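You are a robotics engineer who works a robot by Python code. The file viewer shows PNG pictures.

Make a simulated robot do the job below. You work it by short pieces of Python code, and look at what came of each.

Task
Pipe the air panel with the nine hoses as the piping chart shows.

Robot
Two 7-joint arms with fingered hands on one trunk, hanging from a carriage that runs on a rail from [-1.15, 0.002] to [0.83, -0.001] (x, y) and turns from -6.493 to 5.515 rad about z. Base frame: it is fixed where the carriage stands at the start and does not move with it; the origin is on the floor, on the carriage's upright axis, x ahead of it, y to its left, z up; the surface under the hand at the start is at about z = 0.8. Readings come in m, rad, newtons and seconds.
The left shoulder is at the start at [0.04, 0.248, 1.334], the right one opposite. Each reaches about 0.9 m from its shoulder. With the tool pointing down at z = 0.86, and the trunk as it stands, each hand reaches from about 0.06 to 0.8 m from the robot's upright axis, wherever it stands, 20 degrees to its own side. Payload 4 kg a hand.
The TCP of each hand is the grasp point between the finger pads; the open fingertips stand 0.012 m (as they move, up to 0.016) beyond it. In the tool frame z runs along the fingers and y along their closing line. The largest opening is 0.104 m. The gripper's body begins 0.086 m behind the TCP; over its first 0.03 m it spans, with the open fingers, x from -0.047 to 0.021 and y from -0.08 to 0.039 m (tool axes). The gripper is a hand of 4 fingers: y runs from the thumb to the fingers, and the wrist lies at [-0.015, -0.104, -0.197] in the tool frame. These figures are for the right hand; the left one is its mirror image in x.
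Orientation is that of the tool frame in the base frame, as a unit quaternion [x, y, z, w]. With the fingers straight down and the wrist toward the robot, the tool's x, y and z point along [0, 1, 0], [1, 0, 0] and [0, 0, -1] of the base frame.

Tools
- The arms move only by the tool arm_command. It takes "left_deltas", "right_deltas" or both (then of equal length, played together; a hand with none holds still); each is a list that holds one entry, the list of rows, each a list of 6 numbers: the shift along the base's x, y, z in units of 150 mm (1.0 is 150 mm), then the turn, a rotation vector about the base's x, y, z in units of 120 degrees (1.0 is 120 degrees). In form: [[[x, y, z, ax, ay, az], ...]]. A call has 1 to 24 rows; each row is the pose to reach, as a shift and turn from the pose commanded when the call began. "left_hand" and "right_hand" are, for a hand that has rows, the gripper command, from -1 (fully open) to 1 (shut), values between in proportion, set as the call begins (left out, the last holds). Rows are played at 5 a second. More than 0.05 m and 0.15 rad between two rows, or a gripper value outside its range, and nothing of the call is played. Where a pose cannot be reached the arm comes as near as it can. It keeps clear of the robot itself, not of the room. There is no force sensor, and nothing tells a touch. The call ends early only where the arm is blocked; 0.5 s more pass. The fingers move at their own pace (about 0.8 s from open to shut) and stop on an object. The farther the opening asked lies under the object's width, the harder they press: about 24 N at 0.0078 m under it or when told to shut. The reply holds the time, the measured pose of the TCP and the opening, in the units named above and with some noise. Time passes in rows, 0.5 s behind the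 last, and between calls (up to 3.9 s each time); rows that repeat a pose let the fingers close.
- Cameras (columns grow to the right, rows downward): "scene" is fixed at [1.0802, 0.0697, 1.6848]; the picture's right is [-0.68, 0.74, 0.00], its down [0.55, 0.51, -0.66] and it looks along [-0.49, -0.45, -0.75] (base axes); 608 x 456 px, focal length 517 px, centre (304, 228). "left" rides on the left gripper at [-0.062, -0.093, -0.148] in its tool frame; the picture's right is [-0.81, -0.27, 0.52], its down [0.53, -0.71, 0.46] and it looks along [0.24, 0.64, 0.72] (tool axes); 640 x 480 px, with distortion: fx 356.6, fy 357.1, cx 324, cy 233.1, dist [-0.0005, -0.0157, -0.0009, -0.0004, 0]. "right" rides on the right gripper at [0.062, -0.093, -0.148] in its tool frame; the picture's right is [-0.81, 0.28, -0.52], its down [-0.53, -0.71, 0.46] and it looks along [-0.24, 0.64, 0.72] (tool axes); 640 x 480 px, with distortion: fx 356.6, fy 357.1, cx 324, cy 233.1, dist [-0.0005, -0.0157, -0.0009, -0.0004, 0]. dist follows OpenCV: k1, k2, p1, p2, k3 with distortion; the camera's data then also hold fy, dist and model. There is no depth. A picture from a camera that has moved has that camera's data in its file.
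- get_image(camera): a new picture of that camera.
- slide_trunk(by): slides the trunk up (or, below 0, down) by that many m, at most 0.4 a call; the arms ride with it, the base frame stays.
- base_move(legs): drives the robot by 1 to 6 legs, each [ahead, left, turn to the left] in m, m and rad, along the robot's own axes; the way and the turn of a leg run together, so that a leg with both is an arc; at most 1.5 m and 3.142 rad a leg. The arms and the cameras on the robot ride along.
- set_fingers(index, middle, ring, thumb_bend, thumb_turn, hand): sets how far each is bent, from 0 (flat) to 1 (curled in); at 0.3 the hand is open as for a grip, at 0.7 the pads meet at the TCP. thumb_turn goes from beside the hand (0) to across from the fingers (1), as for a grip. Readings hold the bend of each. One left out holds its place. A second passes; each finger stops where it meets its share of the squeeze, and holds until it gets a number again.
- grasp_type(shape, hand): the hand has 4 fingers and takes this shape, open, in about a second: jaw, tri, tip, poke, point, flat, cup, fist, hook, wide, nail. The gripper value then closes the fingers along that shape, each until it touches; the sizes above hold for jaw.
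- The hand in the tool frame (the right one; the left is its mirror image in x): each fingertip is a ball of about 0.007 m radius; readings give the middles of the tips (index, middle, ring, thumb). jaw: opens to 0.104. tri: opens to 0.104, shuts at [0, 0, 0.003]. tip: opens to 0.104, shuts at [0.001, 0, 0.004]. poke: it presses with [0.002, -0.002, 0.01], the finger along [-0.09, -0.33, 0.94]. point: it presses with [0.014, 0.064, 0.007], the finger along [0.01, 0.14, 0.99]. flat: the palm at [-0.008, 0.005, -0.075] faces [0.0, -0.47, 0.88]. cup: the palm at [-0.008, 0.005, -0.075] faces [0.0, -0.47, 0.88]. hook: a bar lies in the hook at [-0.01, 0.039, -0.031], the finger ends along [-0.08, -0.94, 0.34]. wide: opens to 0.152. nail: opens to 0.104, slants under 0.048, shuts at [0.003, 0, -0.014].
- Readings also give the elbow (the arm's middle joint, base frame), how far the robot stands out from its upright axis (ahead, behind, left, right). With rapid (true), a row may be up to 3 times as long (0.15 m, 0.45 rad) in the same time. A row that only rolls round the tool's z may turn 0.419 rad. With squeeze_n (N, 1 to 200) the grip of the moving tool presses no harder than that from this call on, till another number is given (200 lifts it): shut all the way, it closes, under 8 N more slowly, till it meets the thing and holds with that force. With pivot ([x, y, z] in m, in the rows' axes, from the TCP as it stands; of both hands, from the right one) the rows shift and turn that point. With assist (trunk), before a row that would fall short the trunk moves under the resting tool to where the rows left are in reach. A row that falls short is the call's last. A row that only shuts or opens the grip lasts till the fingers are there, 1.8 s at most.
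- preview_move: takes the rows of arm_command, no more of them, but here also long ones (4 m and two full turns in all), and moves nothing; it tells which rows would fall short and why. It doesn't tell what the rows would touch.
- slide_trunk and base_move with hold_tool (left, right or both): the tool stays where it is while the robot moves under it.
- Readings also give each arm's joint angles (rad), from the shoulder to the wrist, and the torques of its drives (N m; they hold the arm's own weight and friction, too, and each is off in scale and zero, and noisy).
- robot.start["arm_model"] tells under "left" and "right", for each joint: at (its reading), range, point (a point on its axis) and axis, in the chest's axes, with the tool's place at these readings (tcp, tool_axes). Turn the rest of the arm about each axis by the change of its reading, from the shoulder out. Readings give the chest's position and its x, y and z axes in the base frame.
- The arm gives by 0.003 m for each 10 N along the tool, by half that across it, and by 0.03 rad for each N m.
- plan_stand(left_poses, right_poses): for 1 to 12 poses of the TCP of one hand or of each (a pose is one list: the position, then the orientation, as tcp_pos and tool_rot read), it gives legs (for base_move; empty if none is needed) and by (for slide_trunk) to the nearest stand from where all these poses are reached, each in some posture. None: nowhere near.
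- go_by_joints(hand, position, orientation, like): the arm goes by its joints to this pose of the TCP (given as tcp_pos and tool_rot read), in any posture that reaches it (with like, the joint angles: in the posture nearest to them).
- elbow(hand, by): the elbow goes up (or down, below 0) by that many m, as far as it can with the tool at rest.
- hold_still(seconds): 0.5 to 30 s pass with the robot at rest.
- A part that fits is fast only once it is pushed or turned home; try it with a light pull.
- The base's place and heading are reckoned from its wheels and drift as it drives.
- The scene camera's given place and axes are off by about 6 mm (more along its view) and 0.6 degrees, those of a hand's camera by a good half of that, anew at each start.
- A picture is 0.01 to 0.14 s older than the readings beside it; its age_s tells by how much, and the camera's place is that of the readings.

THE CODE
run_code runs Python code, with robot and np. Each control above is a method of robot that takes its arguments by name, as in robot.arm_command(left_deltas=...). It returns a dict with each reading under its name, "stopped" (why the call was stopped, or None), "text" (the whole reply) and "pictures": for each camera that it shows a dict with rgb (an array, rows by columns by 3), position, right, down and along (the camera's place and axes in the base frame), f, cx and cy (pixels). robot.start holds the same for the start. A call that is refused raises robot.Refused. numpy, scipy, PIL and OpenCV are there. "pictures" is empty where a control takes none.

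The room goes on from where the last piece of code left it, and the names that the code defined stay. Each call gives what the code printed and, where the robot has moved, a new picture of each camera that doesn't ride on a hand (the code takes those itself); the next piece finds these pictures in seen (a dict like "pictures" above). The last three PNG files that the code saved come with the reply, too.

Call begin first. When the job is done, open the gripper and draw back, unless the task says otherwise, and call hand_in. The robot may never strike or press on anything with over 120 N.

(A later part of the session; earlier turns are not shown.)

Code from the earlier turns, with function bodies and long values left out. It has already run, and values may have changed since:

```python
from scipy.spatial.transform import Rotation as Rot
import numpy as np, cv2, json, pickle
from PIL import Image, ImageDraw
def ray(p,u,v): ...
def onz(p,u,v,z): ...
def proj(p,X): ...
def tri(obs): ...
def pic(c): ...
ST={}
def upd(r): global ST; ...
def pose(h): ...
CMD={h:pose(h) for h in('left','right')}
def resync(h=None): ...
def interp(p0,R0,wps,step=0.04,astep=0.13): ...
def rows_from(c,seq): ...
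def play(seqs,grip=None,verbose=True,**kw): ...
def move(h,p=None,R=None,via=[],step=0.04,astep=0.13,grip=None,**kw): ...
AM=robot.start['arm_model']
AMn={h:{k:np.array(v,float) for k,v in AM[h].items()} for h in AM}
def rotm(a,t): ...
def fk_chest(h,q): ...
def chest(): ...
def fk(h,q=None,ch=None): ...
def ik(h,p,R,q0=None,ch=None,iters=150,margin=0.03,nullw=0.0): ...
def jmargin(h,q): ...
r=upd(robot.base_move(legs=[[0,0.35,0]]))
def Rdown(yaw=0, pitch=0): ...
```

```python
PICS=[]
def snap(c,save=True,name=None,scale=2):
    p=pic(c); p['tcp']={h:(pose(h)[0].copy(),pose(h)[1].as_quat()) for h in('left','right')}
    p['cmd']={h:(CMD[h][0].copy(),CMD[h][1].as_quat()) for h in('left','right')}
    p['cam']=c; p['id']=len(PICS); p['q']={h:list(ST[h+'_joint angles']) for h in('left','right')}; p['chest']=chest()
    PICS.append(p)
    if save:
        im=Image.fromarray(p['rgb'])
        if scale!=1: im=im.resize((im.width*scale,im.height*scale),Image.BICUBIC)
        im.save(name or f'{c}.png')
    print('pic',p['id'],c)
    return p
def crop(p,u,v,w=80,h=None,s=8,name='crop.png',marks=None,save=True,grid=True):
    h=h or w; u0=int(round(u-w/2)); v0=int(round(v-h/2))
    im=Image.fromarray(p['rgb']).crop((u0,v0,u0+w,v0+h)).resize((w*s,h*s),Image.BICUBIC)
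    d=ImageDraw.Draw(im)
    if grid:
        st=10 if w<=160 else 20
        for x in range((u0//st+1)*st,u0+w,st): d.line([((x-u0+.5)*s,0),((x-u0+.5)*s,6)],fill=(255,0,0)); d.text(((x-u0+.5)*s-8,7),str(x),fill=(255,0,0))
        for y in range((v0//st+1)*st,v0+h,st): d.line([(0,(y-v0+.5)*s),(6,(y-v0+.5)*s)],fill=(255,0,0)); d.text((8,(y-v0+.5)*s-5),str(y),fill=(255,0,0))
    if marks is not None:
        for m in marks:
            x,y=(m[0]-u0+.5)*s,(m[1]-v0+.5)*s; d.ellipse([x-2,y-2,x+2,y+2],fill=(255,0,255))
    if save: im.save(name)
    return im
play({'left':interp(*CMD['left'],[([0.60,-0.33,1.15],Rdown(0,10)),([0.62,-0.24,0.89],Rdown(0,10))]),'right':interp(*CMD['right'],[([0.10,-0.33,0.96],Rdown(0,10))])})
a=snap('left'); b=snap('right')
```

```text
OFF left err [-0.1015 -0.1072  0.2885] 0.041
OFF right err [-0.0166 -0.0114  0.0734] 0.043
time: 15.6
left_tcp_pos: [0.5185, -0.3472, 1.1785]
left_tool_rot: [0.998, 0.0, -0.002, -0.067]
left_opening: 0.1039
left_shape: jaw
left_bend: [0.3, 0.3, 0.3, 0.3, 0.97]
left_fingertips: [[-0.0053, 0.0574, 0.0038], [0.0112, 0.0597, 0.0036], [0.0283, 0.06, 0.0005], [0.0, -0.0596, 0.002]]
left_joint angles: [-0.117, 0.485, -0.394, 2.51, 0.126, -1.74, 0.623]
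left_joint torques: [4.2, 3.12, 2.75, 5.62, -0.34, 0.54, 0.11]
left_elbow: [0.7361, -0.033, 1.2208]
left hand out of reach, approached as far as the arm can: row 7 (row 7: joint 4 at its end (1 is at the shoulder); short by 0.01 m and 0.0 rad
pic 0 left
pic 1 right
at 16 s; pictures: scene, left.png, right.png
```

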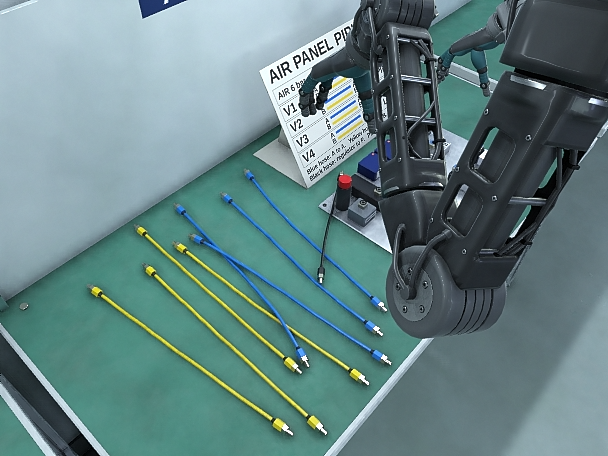

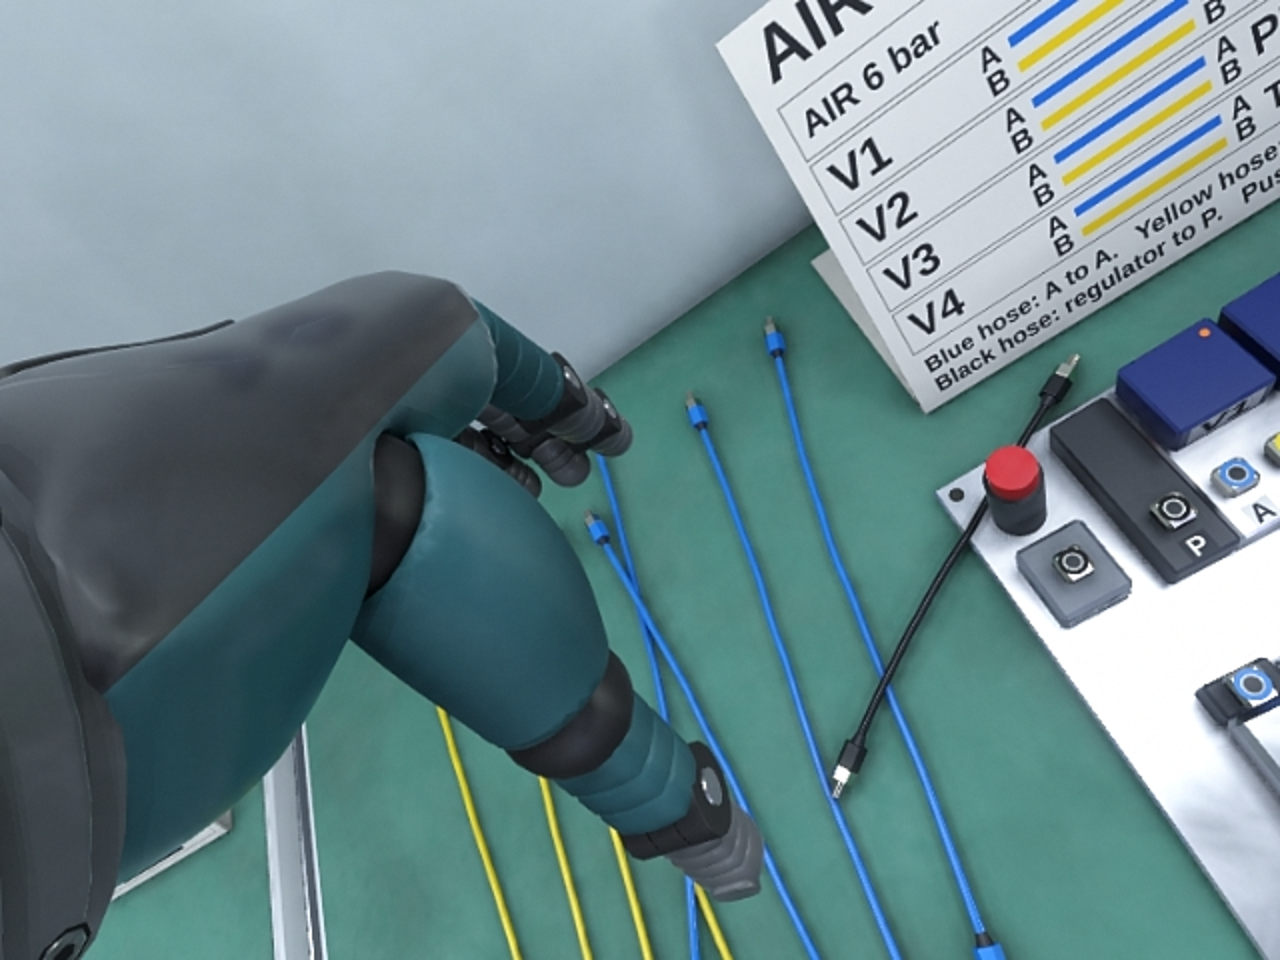

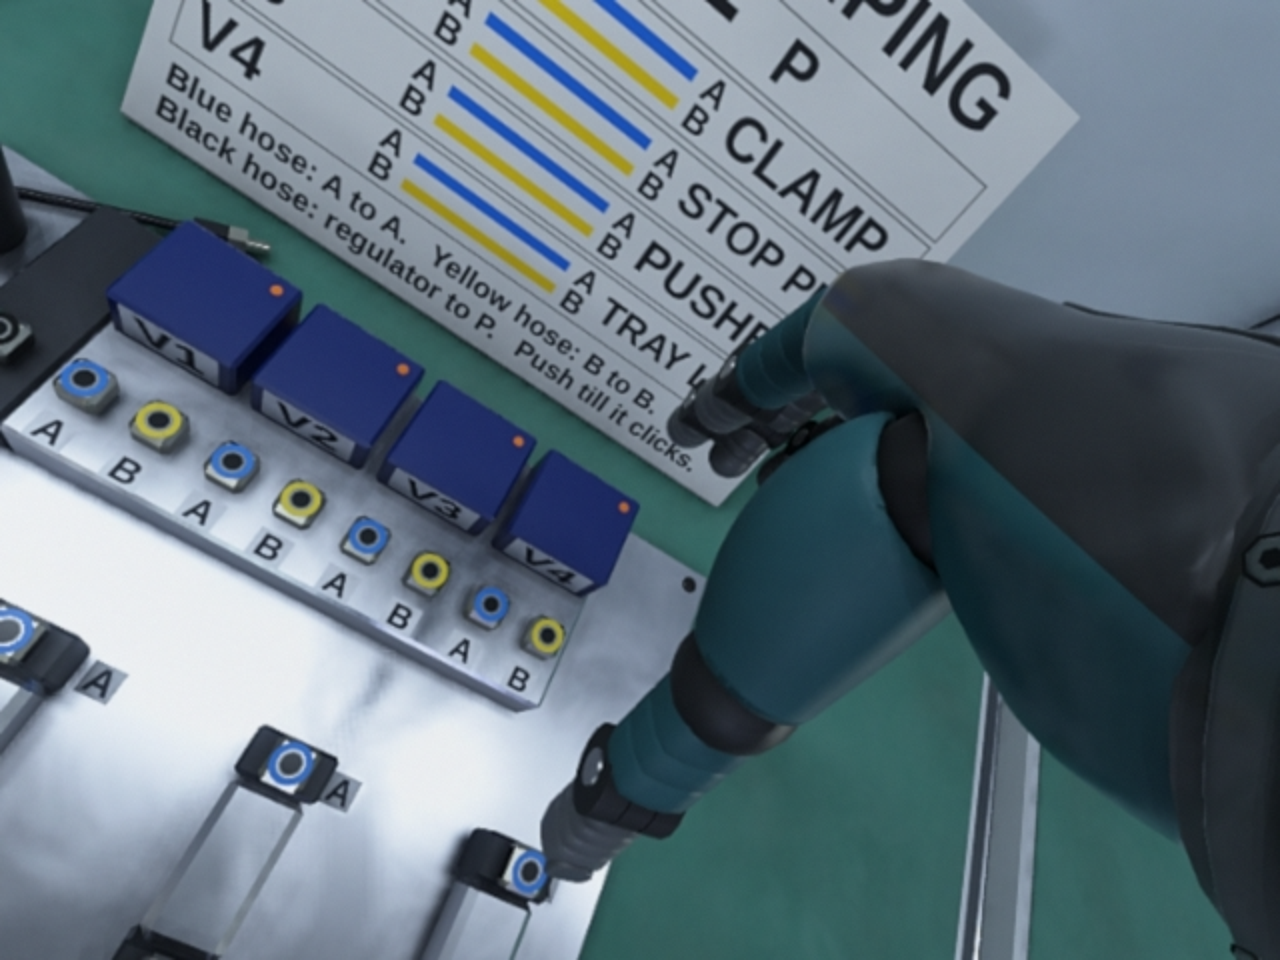

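```python
def preview(seqs):
    n=max(len(s) for s in seqs.values())
    seqs={h:list(s)+[s[-1]]*(n-len(s)) for h,s in seqs.items()}
    idx=list(range(n)) if n<=24 else sorted(set(np.linspace(0,n-1,24).round().astype(int)))
    pv=robot.preview_move(**{h+'_deltas':[rows_from(CMD[h],[s[i] for i in idx])] for h,s in seqs.items()})
    t=pv['text']
    return t.startswith('every row is in reach'),t
def go(seqs,**kw):
    ok,t=preview(seqs)
    if not ok:
        print('PREVIEW FAIL',t); raise RuntimeError('preview')
    if not play(seqs,**kw): raise RuntimeError('move failed')
    return True
def move(h,p=None,R=None,via=[],step=0.04,astep=0.13,grip=None,**kw):
    p=CMD[h][0] if p is None else np.array(p,float); R=CMD[h][1] if R is None else R
    return go({h:interp(*CMD[h],list(via)+[(p,R)],step,astep)},grip=None if grip is None else {h:grip},**kw)
def move2(l,r,step=0.04,astep=0.13,**kw):
    return go({'left':interp(*CMD['left'],l,step,astep),'right':interp(*CMD['right'],r,step,astep)},**kw)
move2([([0.58,-0.33,1.0],Rdown(0,10)),([0.60,-0.22,0.86],Rdown(0,0))],[([0.14,-0.30,0.93],Rdown(0,10))])
a=snap('left'); b=snap('right')
```

```text
left [ 0.6032 -0.2192  0.8585] err [ 0.0032  0.0008 -0.0015] aerr [-0.002 -0.002  0.   ] open 0.1039 q [-0.75, 0.408, -0.25, 1.82, -0.422, -0.445, 0.822]
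right [ 0.1398 -0.3045  0.9285] err [-0.0002 -0.0045 -0.0015] aerr [ 0.0017 -0.0042  0.0016] open 0.1038 q [-0.215, 0.787, -0.742, 1.986, -0.026, -0.993, 1.042]
pic 2 left
pic 3 right
at 19 s; pictures: scene, left.png, right.png
```

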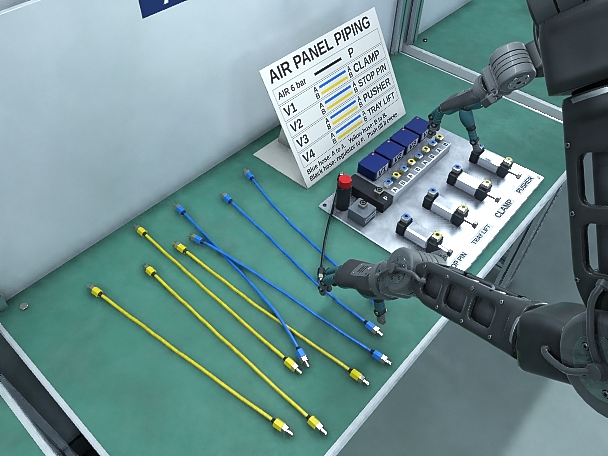

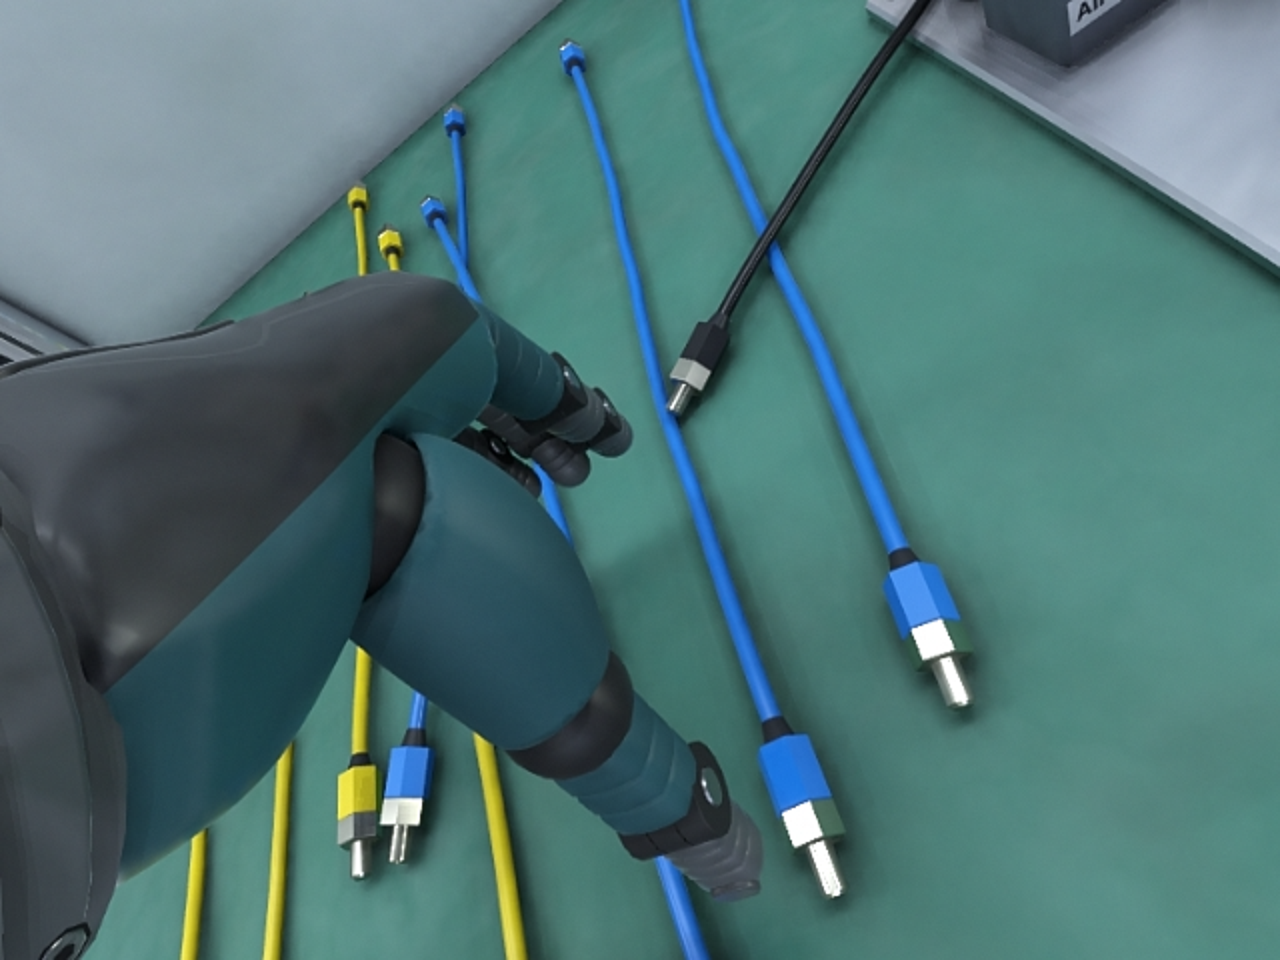

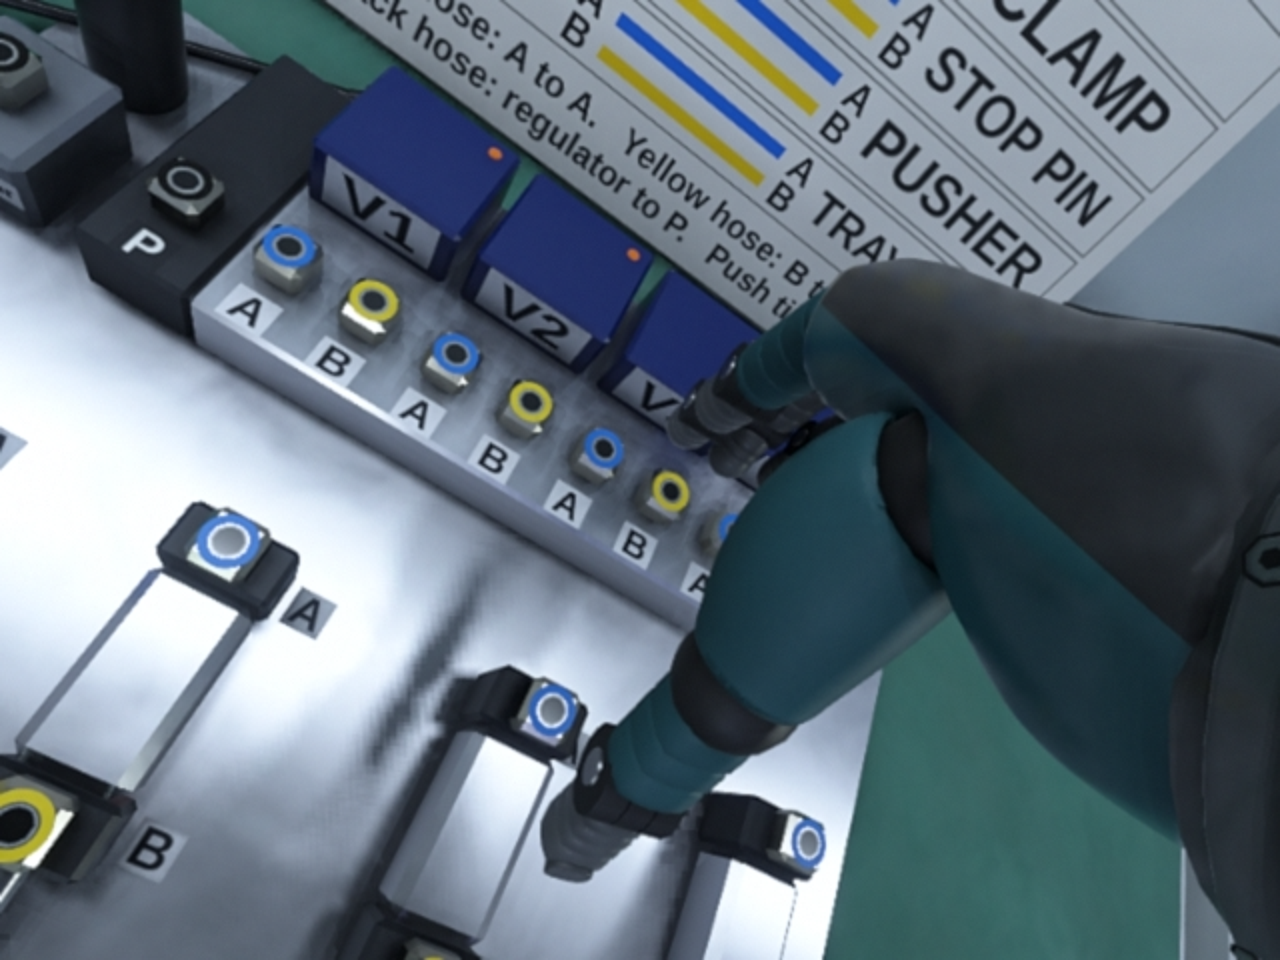

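```python
resync()
p=PICS[2]
im1=crop(p,462,315,100,100,8,save=False); im2=crop(p,400,405,100,100,8,save=False)
im=Image.new('RGB',(1600,800)); im.paste(im1,(0,0)); im.paste(im2,(800,0)); im.save('crop.png')
def h2(u,v): return (u/2-.25,v/2-.25)
o1={'V1A':(86,379),'V1B':(158,420),'V2A':(231,460),'V2B':(300,498),'V3A':(367,536),'V3B':(430,571),'V4A':(491,604),'V4B':(547,636),'TA':(12,628),'CA':(290,763),'PA':(531,872)}
o3={'V1A':(289,246),'V1B':(372,300),'V2A':(455,353),'V2B':(531,402),'V3A':(604,449),'V3B':(671,492),'TA':(229,541),'CA':(552,709),'PA':(808,843)}
for k in o3: print(k,tri([(PICS[1],*h2(*o1[k])),(PICS[3],*h2(*o3[k]))]))
for nm,uv in dict(tip=(960,700),nut=(945,658),mid=(929,628),rear=(910,568),boot=(900,552)).items():
    print(nm,onz(p,*h2(*uv),0.808))
print(onz(p,*h2(885,590),0.808),onz(p,*h2(947,580),0.808))
```

```text
V1A (array([ 0.2807, -0.3754,  0.8616]), [array([-0.1, -0.1]), array([0.1, 0.1])])
V1B (array([ 0.2499, -0.3754,  0.8619]), [array([0. , 0.1]), array([-0. , -0.1])])
V2A (array([ 0.2176, -0.3756,  0.8626]), [array([0.2, 0.4]), array([-0.2, -0.5])])
V2B (array([ 0.186 , -0.3761,  0.8624]), [array([0.2, 0.5]), array([-0.2, -0.6])])
V3A (array([ 0.1536, -0.3761,  0.8627]), [array([0.1, 0.3]), array([-0.1, -0.4])])
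V3B (array([ 0.1217, -0.3768,  0.8618]), [array([0. , 0.1]), array([ 0. , -0.2])])
TA (array([ 0.2387, -0.284 ,  0.8565]), [array([0.1, 0.3]), array([-0.1, -0.4])])
CA (array([ 0.1302, -0.2836,  0.8648]), [array([ 0. , -0.2]), array([0. , 0.2])])
PA (array([ 0.0197, -0.285 ,  0.8609]), [array([ 0. , -0.4]), array([0.1, 0.4])])
tip [ 0.5514 -0.1795  0.808 ]
nut [ 0.5491 -0.1904  0.808 ]
mid [ 0.5486 -0.1993  0.808 ]
rear [ 0.5444 -0.2168  0.808 ]
boot [ 0.5444 -0.2225  0.808 ]
[ 0.5536 -0.2147  0.808 ] [ 0.5378 -0.2085  0.808 ]
at 19 s; pictures: crop.png
```

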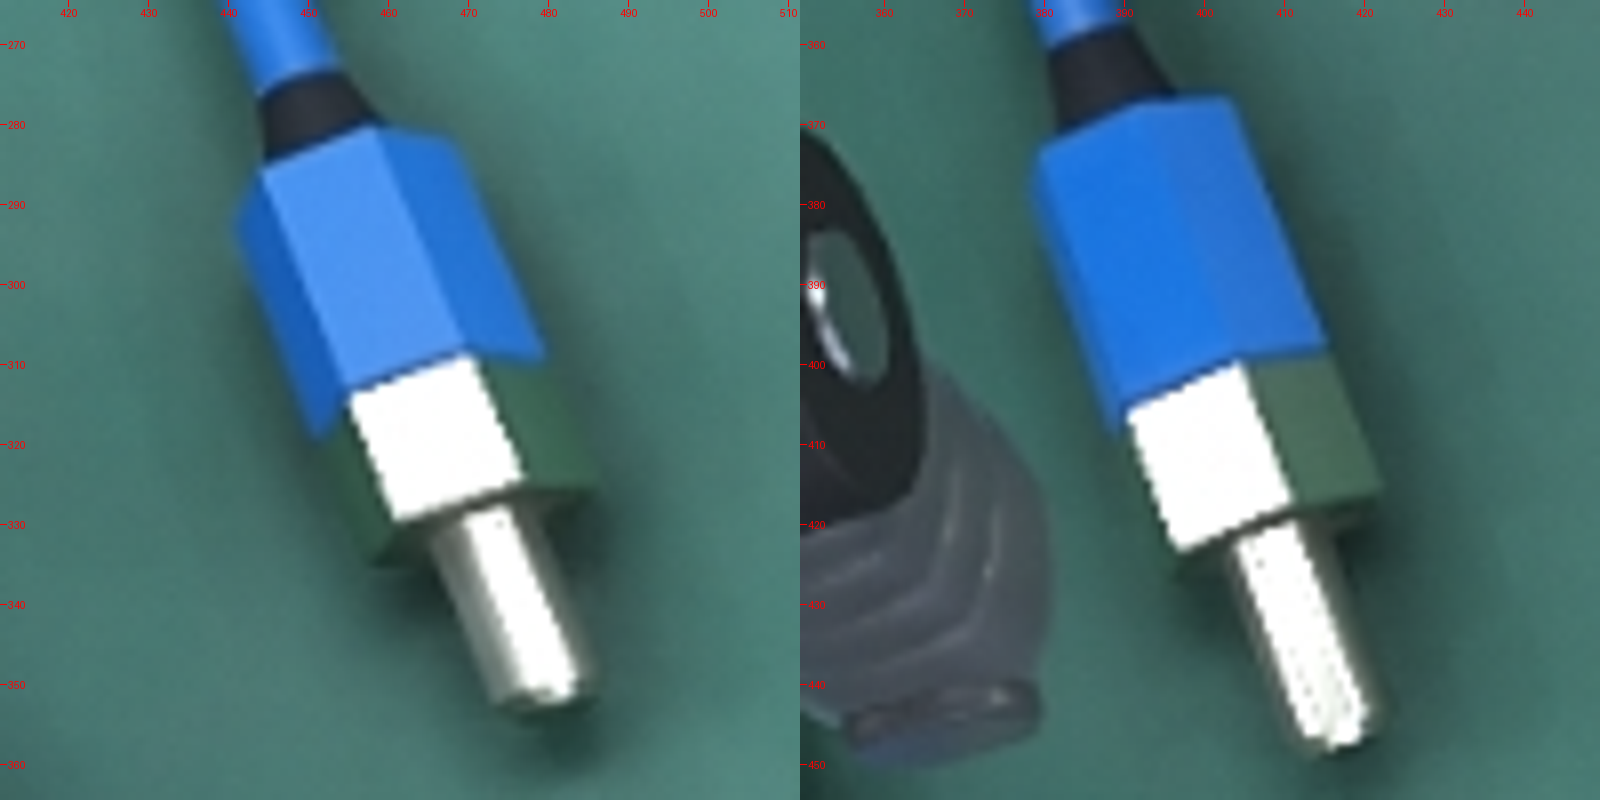

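```python
def Rt(yaw=0,pitch=0,roll=0):
    return Rot.from_euler('z',yaw,degrees=True)*Rot.from_euler('y',roll,degrees=True)*Rot.from_euler('x',pitch,degrees=True)*Rot.from_quat([1,0,0,0])
move('left',[0.68,-0.28,0.98])
calR=[]
for p,R in [([0.05,-0.28,0.95],Rt(0,10,0)),([0.02,-0.22,0.97],Rt(25,10,0)),([0.12,-0.25,1.0],Rt(40,10,-15)),([0.22,-0.26,0.96],Rt(20,5,-20)),([0.26,-0.22,0.99],Rt(0,10,0)),([0.2,-0.25,1.02],Rt(-30,10,10)),([0.05,-0.25,1.03],Rt(-20,15,0)),([0.0,-0.33,0.97],Rt(50,0,-25)),([0.10,-0.33,1.05],Rt(10,25,0))]:
    try: move('right',p,R)
    except RuntimeError as e: continue
    calR.append(snap('right',save=False))
def sheet(ps,name='sheet.png',cols=3,sc=1.0):
    ims=[p if isinstance(p,Image.Image) else Image.fromarray(p['rgb']) for p in ps]
    w,h=max(i.width for i in ims),max(i.height for i in ims); rows=(len(ims)+cols-1)//cols
    im=Image.new('RGB',(w*min(cols,len(ims)),h*rows))
    for i,x in enumerate(ims): im.paste(x,((i%cols)*w,(i//cols)*h))
    if sc!=1: im=im.resize((int(im.width*sc),int(im.height*sc)),Image.BICUBIC)
    im.save(name)
sheet(calR)
```

```text
left [ 0.6771 -0.2795  0.9786] err [-0.0029  0.0005 -0.0014] aerr [0.002 0.    0.   ] open 0.1039 q [-0.826, 0.815, -0.084, 2.149, -0.019, -0.646, 0.827]
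right [ 0.0487 -0.2783  0.9521] err [-0.0013  0.0017  0.0021] aerr [ 0.0017 -0.0042  0.0016] open 0.1038 q [-0.396, 1.086, -0.597, 2.084, 0.061, -0.819, 1.138]
pic 4 right
right [ 0.0198 -0.2181  0.9704] err [-0.0002  0.0019  0.0004] aerr [-0.0023 -0.0001 -0.0013] open 0.1038 q [-0.569, 1.414, -0.606, 2.161, -0.038, -0.487, 1.08]
pic 5 right
right [ 0.1189 -0.2482  1.0015] err [-0.0011  0.0018  0.0015] aerr [-0.0005  0.0038 -0.0028] open 0.1038 q [-0.068, 1.285, -0.878, 2.15, 0.904, -0.538, 0.18]
pic 6 right
right [ 0.2195 -0.2604  0.9613] err [-0.0005 -0.0004  0.0013] aerr [ 0.0032  0.0037 -0.0039] open 0.1038 q [-0.3, 0.86, -0.723, 2.063, 0.319, -0.6, 0.691]
pic 7 right
right [ 0.2592 -0.2185  0.9912] err [-0.0008  0.0015  0.0012] aerr [ 0.0037  0.0027 -0.0078] open 0.1038 q [-0.468, 0.456, -0.771, 2.206, -0.407, -1.278, 0.939]
pic 8 right
right [ 0.1992 -0.2489  1.0189] err [-0.0008  0.0011 -0.0011] aerr [ 0.0039  0.0027 -0.0037] open 0.1038 q [-0.456, 0.251, -0.628, 2.21, -0.579, -1.662, 1.089]
pic 9 right
right [ 0.0511 -0.2463  1.0278] err [ 0.0011  0.0037 -0.0022] aerr [ 0.001  -0.0004 -0.0038] open 0.1038 q [-0.775, 0.677, -0.056, 2.37, 0.119, -1.222, 0.93]
pic 10 right
right [ 0.0001 -0.3287  0.9691] err [ 0.0001  0.0013 -0.0009] aerr [-0.0002  0.0025  0.001 ] open 0.1038 q [-0.197, 0.988, -0.328, 1.525, 1.827, -0.988, -1.038]
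pic 11 right
right [ 0.0993 -0.3275  1.0483] err [-0.0007  0.0025 -0.0017] aerr [-0.0038  0.0052 -0.0051] open 0.1038 q [-0.042, 0.939, -0.553, 2.18, 0.593, -1.367, 0.651]
pic 12 right
at 35 s; pictures: scene, sheet.png
```

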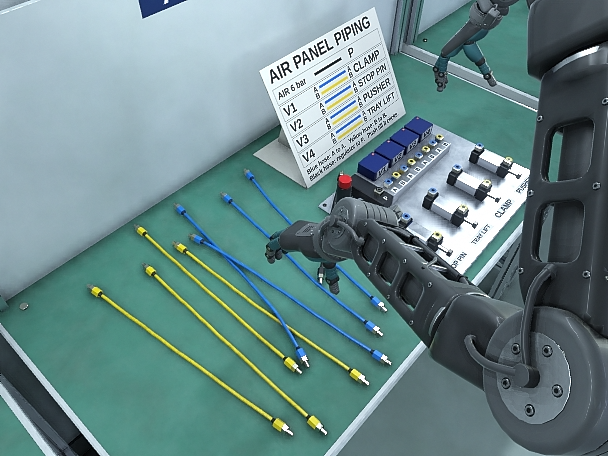

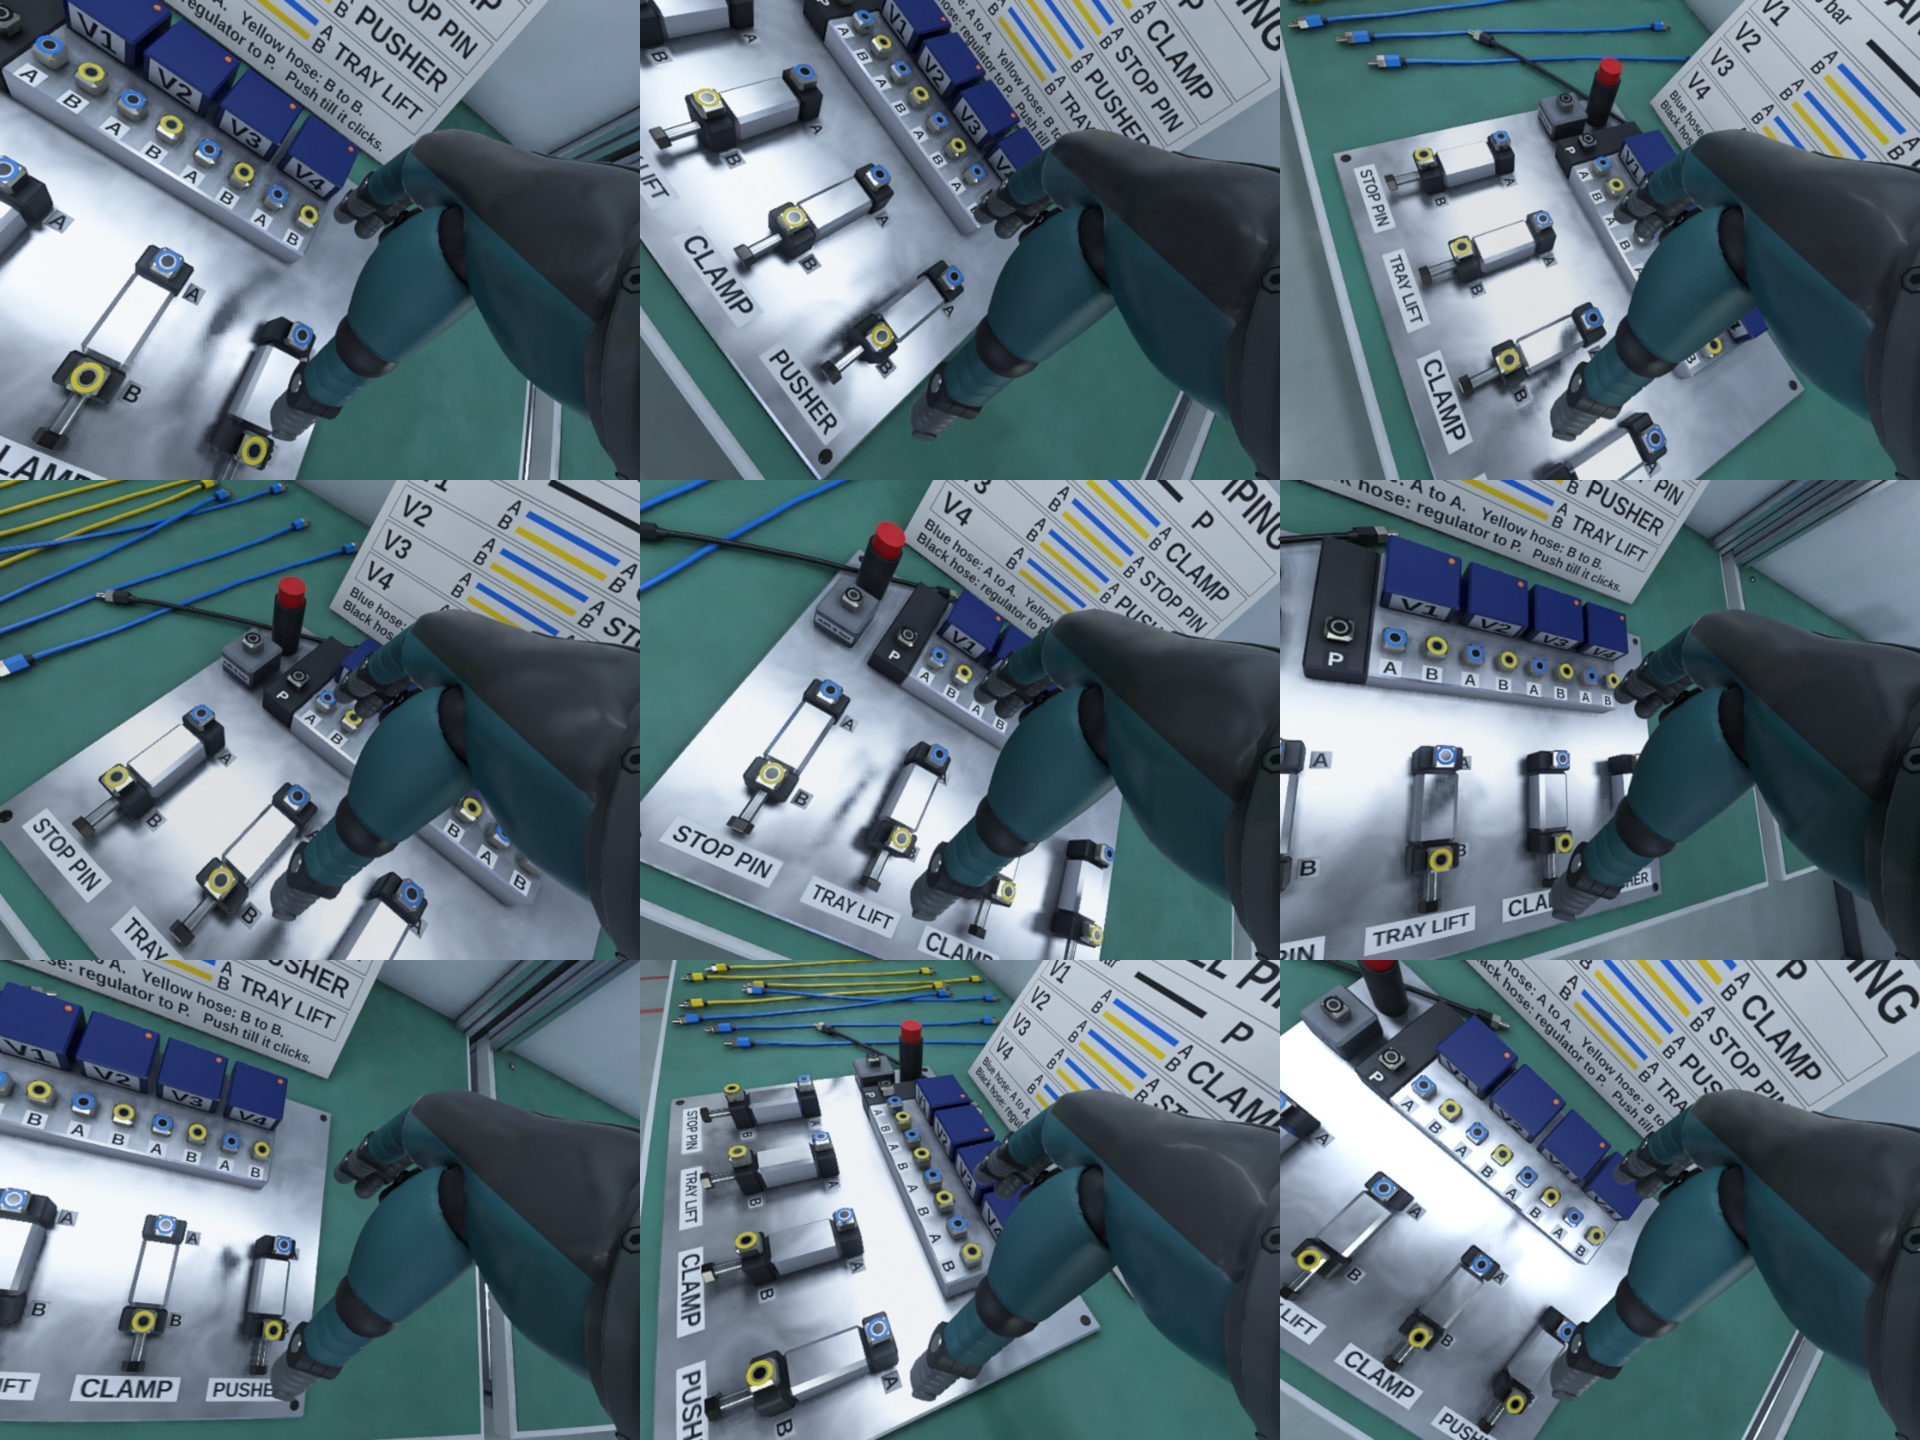

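```python
move('right',[-0.12,-0.33,1.05],Rt(0,10,0))
calL=[]
for p,R in [([0.46,-0.30,0.97],Rt(0,10,0)),([0.42,-0.24,0.97],Rt(-25,10,0)),([0.32,-0.25,1.0],Rt(-40,10,15)),([0.22,-0.26,0.96],Rt(-20,5,20)),([0.2,-0.24,0.99],Rt(0,10,0)),([0.25,-0.25,1.02],Rt(25,10,-10)),([0.40,-0.25,1.02],Rt(20,15,0)),([0.46,-0.33,0.98],Rt(-50,0,25)),([0.33,-0.33,1.05],Rt(-10,25,0)),([0.33,-0.30,0.94],Rt(-10,10,0))]:
    try: move('left',p,R,verbose=False)
    except RuntimeError as e: continue
    calL.append(snap('left',save=False))
sheet(calL,cols=4,sc=0.75)
def camT(p):
    return np.array(p['position']),Rot.from_matrix(np.array([p['right'],p['down'],p['along']]).T)
for h,L in(('right',calR),('left',calL)):
  for p in L:
    c,Rc=camT(p)
    out=[]
    for k in('tcp','cmd'):
        t,q=p[k][h]; R=Rot.from_quat(q); out.append(R.inv().apply(c-t)*1000); out.append((R.inv()*Rc).as_rotvec()*1000)
    pp,RR,_,_=fk(h,p['q'][h],p['chest']); out.append(RR.T@(c-pp)*1000)
    print(h,*[np.round(o,1) for o in out])
```

```text
right [-0.1204 -0.3292  1.049 ] err [-0.0004  0.0008 -0.001 ] aerr [ 0.0037  0.0025 -0.0058] open 0.1038 q [-0.396, 1.787, -0.581, 2.032, 0.346, -0.346, 1.433]
pic 13 left
pic 14 left
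pic 15 left
pic 16 left
pic 17 left
pic 18 left
pic 19 left
pic 20 left
pic 21 left
pic 22 left
right [  63.3  -90.5 -145.9] [-583.1  839.2 2486.9] [  61.2  -92.4 -148.1] [-576.6  838.7 2487.1] [  62.8  -91.4 -147. ]
right [  61.8  -91.9 -146.7] [-582.8  839.7 2486.8] [  62.6  -94.  -146.5] [-585.1  842.  2487.2] [  62.2  -91.2 -147.3]
right [  62.7  -91.4 -147.5] [-581.8  840.8 2488.9] [  64.1  -93.2 -148.4] [-586.6  837.9 2491.4] [  61.   -90.3 -147.4]
right [  61.9  -90.9 -147.6] [-582.9  839.8 2488.4] [  62.5  -90.1 -149.2] [-587.2  835.  2493. ] [  60.5  -89.5 -147.8]
right [  62.5  -91.8 -145.9] [-583.3  844.4 2486.6] [  62.6  -92.4 -147.1] [-588.1  838.3 2494.3] [  63.   -91.9 -148.3]
right [  62.3  -91.9 -147.9] [-583.5  842.7 2485.9] [  62.2  -91.6 -146.6] [-589.1  837.5 2488.4] [  62.6  -91.  -148.9]
right [  63.8  -89.5 -148.9] [-580.6  844.7 2487.4] [  63.8  -92.2 -145.9] [-581.1  843.4 2491.5] [  63.4  -89.9 -149.3]
right [  60.6  -91.8 -149. ] [-582.2  843.2 2489.3] [  61.4  -92.3 -147.8] [-583.6  839.9 2488.8] [  60.7  -91.1 -149.3]
right [  61.9  -92.  -148.1] [-582.1  841.4 2488.9] [  62.7  -93.6 -145. ] [-590.7  843.3 2492.9] [  61.1  -92.1 -149.1]
left [ -61.7  -93.1 -146.7] [ -583.   -843.8 -2485.3] [ -63.9  -95.8 -146.4] [ -596.6  -837.5 -2485.4] [ -61.6  -92.5 -147.6]
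left [ -62.   -92.4 -146.6] [ -577.8  -841.8 -2487.7] [ -64.6  -93.1 -146.1] [ -580.2  -837.  -2484.2] [ -62.7  -92.9 -147. ]
left [ -62.2  -93.1 -148.1] [ -582.4  -844.4 -2486.3] [ -64.6  -91.1 -145.8] [ -585.1  -835.1 -2488.2] [ -62.7  -93.2 -147.2]
left [ -62.9  -92.6 -147.2] [ -586.6  -842.8 -2486.9] [ -65.4  -92.8 -146.2] [ -589.2  -833.6 -2486.6] [ -62.6  -92.1 -147.8]
left [ -61.3  -93.1 -148.4] [ -581.2  -841.4 -2487.4] [ -64.7  -93.5 -147.2] [ -585.8  -834.9 -2488.7] [ -61.   -93.1 -146.3]
left [ -62.3  -91.2 -146.7] [ -581.7  -842.2 -2487.9] [ -64.   -93.2 -146.1] [ -589.3  -840.5 -2485. ] [ -62.2  -92.2 -145.6]
left [ -62.2  -92.4 -147. ] [ -582.9  -841.9 -2489.2] [ -64.2  -90.7 -146. ] [ -586.6  -834.8 -2488.7] [ -62.1  -93.3 -145.8]
left [ -62.9  -91.5 -147.1] [ -583.3  -840.2 -2487.8] [ -65.8  -91.  -146.2] [ -587.4  -841.  -2484.8] [ -62.4  -92.2 -147.2]
left [ -63.1  -92.3 -148.8] [ -584.6  -841.8 -2487.4] [ -65.4  -93.2 -146.9] [ -590.1  -838.3 -2488.6] [ -63.4  -92.7 -147.5]
left [ -62.3  -92.5 -147.5] [ -581.5  -842.6 -2489.1] [ -64.9  -94.4 -145. ] [ -588.8  -842.3 -2488.3] [ -62.8  -93.1 -146.4]
at 53 s; pictures: scene, sheet.png
```

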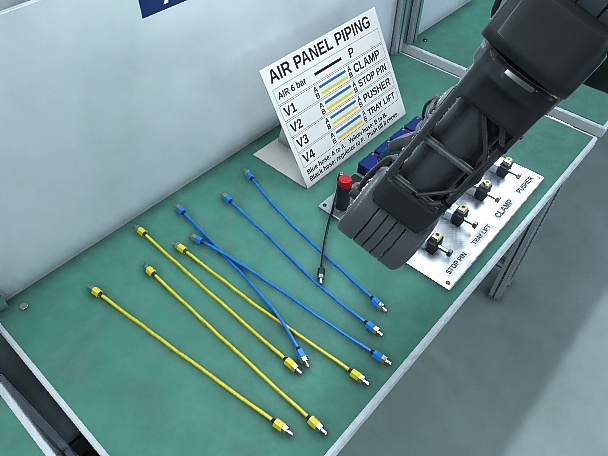

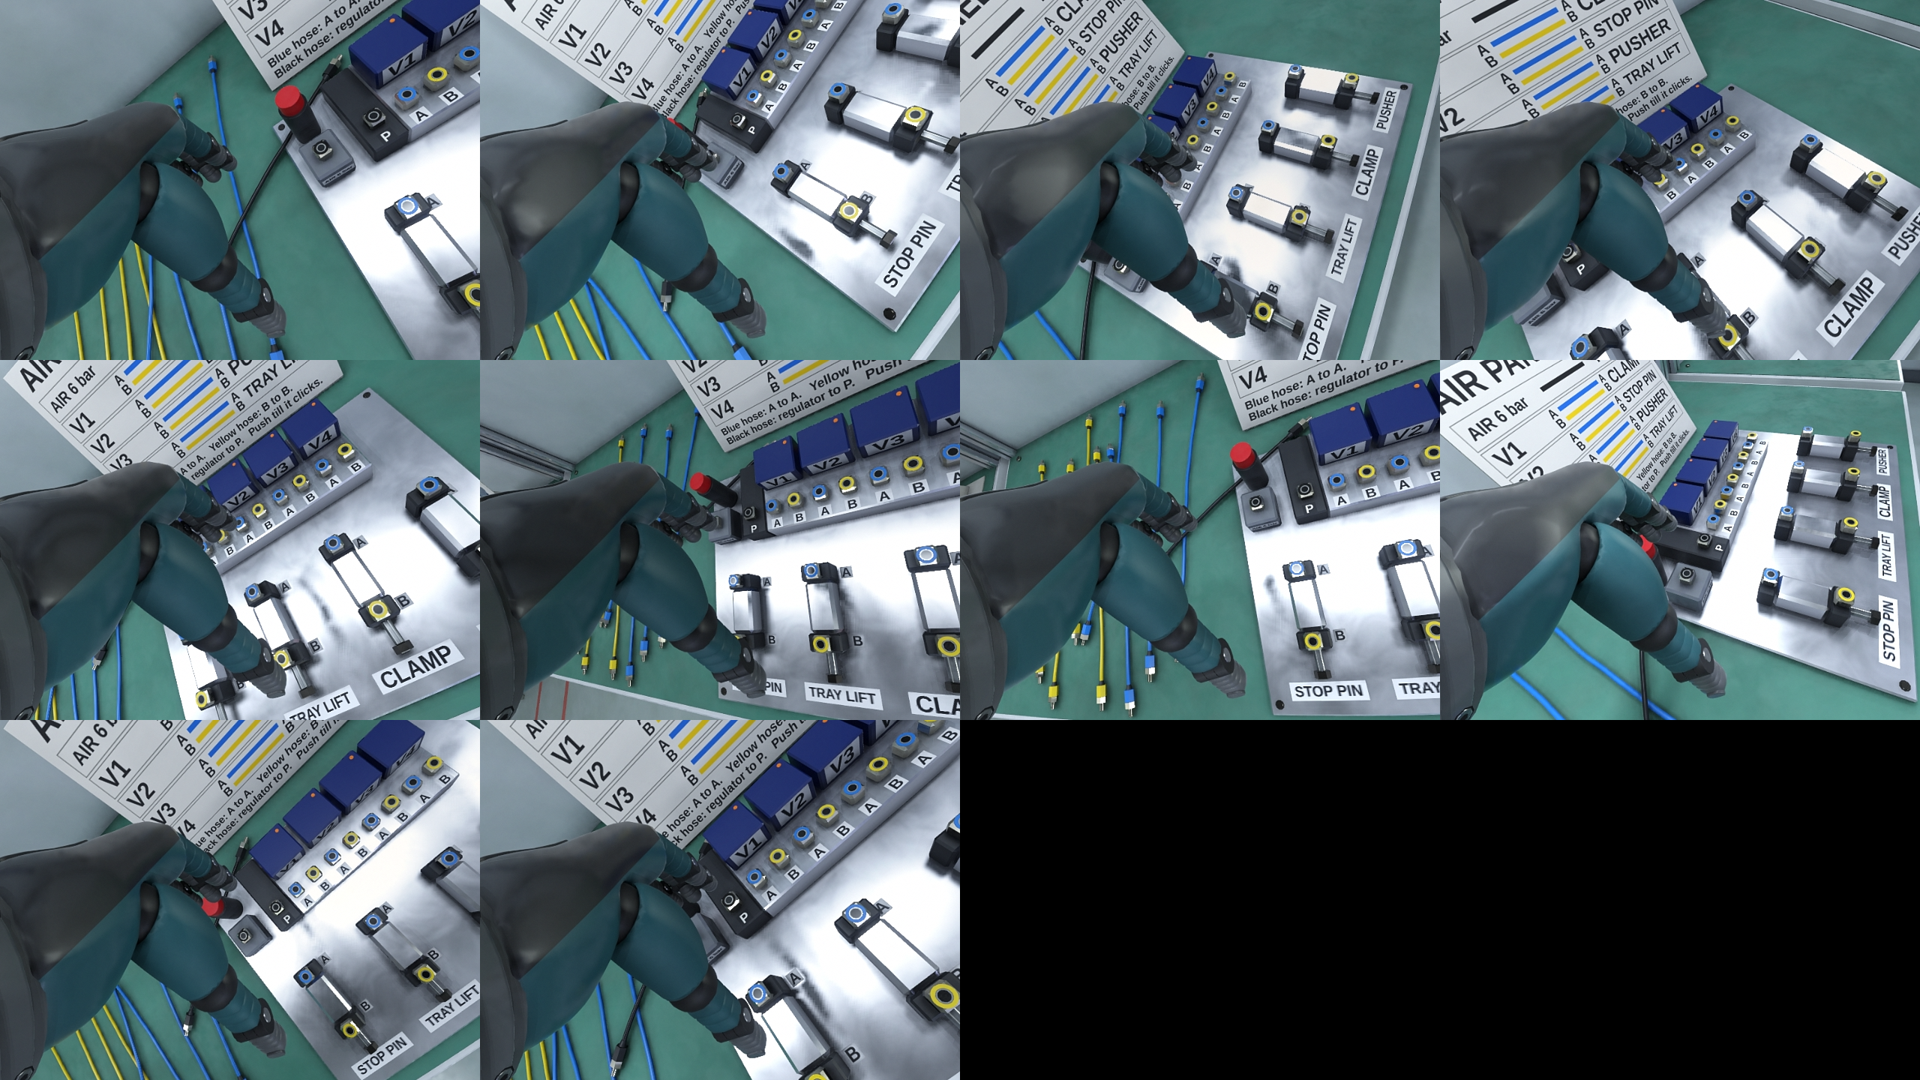

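```python
PORT={}
for i in range(8): PORT['V%d%s'%(i//2+1,'AB'[i%2])]=np.array([0.282-0.032*i,-0.376,0.855])
for n,x in zip('STCP',[0.352,0.241,0.131,0.02]):
    PORT[n+'A']=np.array([x,-0.284,0.855]); PORT[n+'B']=np.array([x,-0.203,0.855])
PORT['PP']=np.array([0.326,-0.376,0.855]); PORT['RG']=np.array([0.388,-0.376,0.857])
def rectify(p,X,half=0.02,res=0.0002):
    n=int(half/res); g=np.arange(-n,n+1)*res
    gx,gy=np.meshgrid(g,g)
    P=np.c_[gx.ravel()+X[0],gy.ravel()+X[1],np.full(gx.size,X[2])]
    uv=proj(p,P).astype(np.float32).reshape(2*n+1,2*n+1,2)
    return cv2.remap(p['rgb'].astype(np.float32),uv[...,0],uv[...,1],cv2.INTER_CUBIC,borderMode=cv2.BORDER_CONSTANT),g
def ringscore(im,kind):
    R,G,B=im[...,0],im[...,1],im[...,2]
    if kind=='A': return np.clip((B-R-25)/70,0,1)*np.clip((B-120)/40,0,1)
    if kind=='B': return np.clip(((R+G)/2-B-5)/80,0,1)*np.clip((R-80)/40,0,1)
    return (R+G+B)/3/150
def findring(p,name,X=None,search=0.009,res=0.0002):
    X=PORT[name] if X is None else X
    uv=proj(p,X)
    if np.dot(X-p['position'],p['along'])<0.05 or not(12<uv[0]<p['rgb'].shape[1]-12 and 12<uv[1]<p['rgb'].shape[0]-12): return None
    kind=name[-1] if name not in('PP','RG') else 'K'
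    im,g=rectify(p,X,search+0.011,res)
    s=ringscore(im,kind).astype(np.float32)
    n=int(0.011/res); t=np.arange(-n,n+1)*res; rr=np.hypot(*np.meshgrid(t,t))
    if kind=='K':
        T=np.exp(-((rr-0.0051)/0.0007)**2)-0.3; T[rr>0.0085]=0
    else: T=((rr>0.0055)&(rr<0.0085)).astype(float)
    T=cv2.GaussianBlur(T.astype(np.float32),(0,0),2.0)
    c=cv2.matchTemplate(s,T,cv2.TM_CCOEFF_NORMED)
    j,i=np.unravel_index(c.argmax(),c.shape)
    if not(0<i<c.shape[1]-1 and 0<j<c.shape[0]-1): return None
    di=0.5*(c[j,i-1]-c[j,i+1])/(c[j,i-1]-2*c[j,i]+c[j,i+1]); dj=0.5*(c[j-1,i]-c[j+1,i])/(c[j-1,i]-2*c[j,i]+c[j+1,i])
    Y=X+np.array([g[0]+(i+di+n)*res,g[0]+(j+dj+n)*res,0])
    return proj(p,Y),float(c.max()),Y
tiles=[]
for p in [calR[0],calR[4],calL[1],calL[9]]:
    for n in PORT:
        f=findring(p,n)
        if f:
            im,g=rectify(p,f[2],0.014,0.0002); im=Image.fromarray(np.clip(im,0,255).astype(np.uint8)); d=ImageDraw.Draw(im)
            for r_ in(0.0055,0.0085): d.ellipse([70-r_/.0002,70-r_/.0002,70+r_/.0002,70+r_/.0002],outline=(255,0,0))
            d.text((2,2),f'{p["id"]} {n} {f[1]:.2f}',fill=(255,0,255)); tiles.append(im)
sheet(tiles,cols=11)
```

```text
at 53 s; pictures: sheet.png
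```

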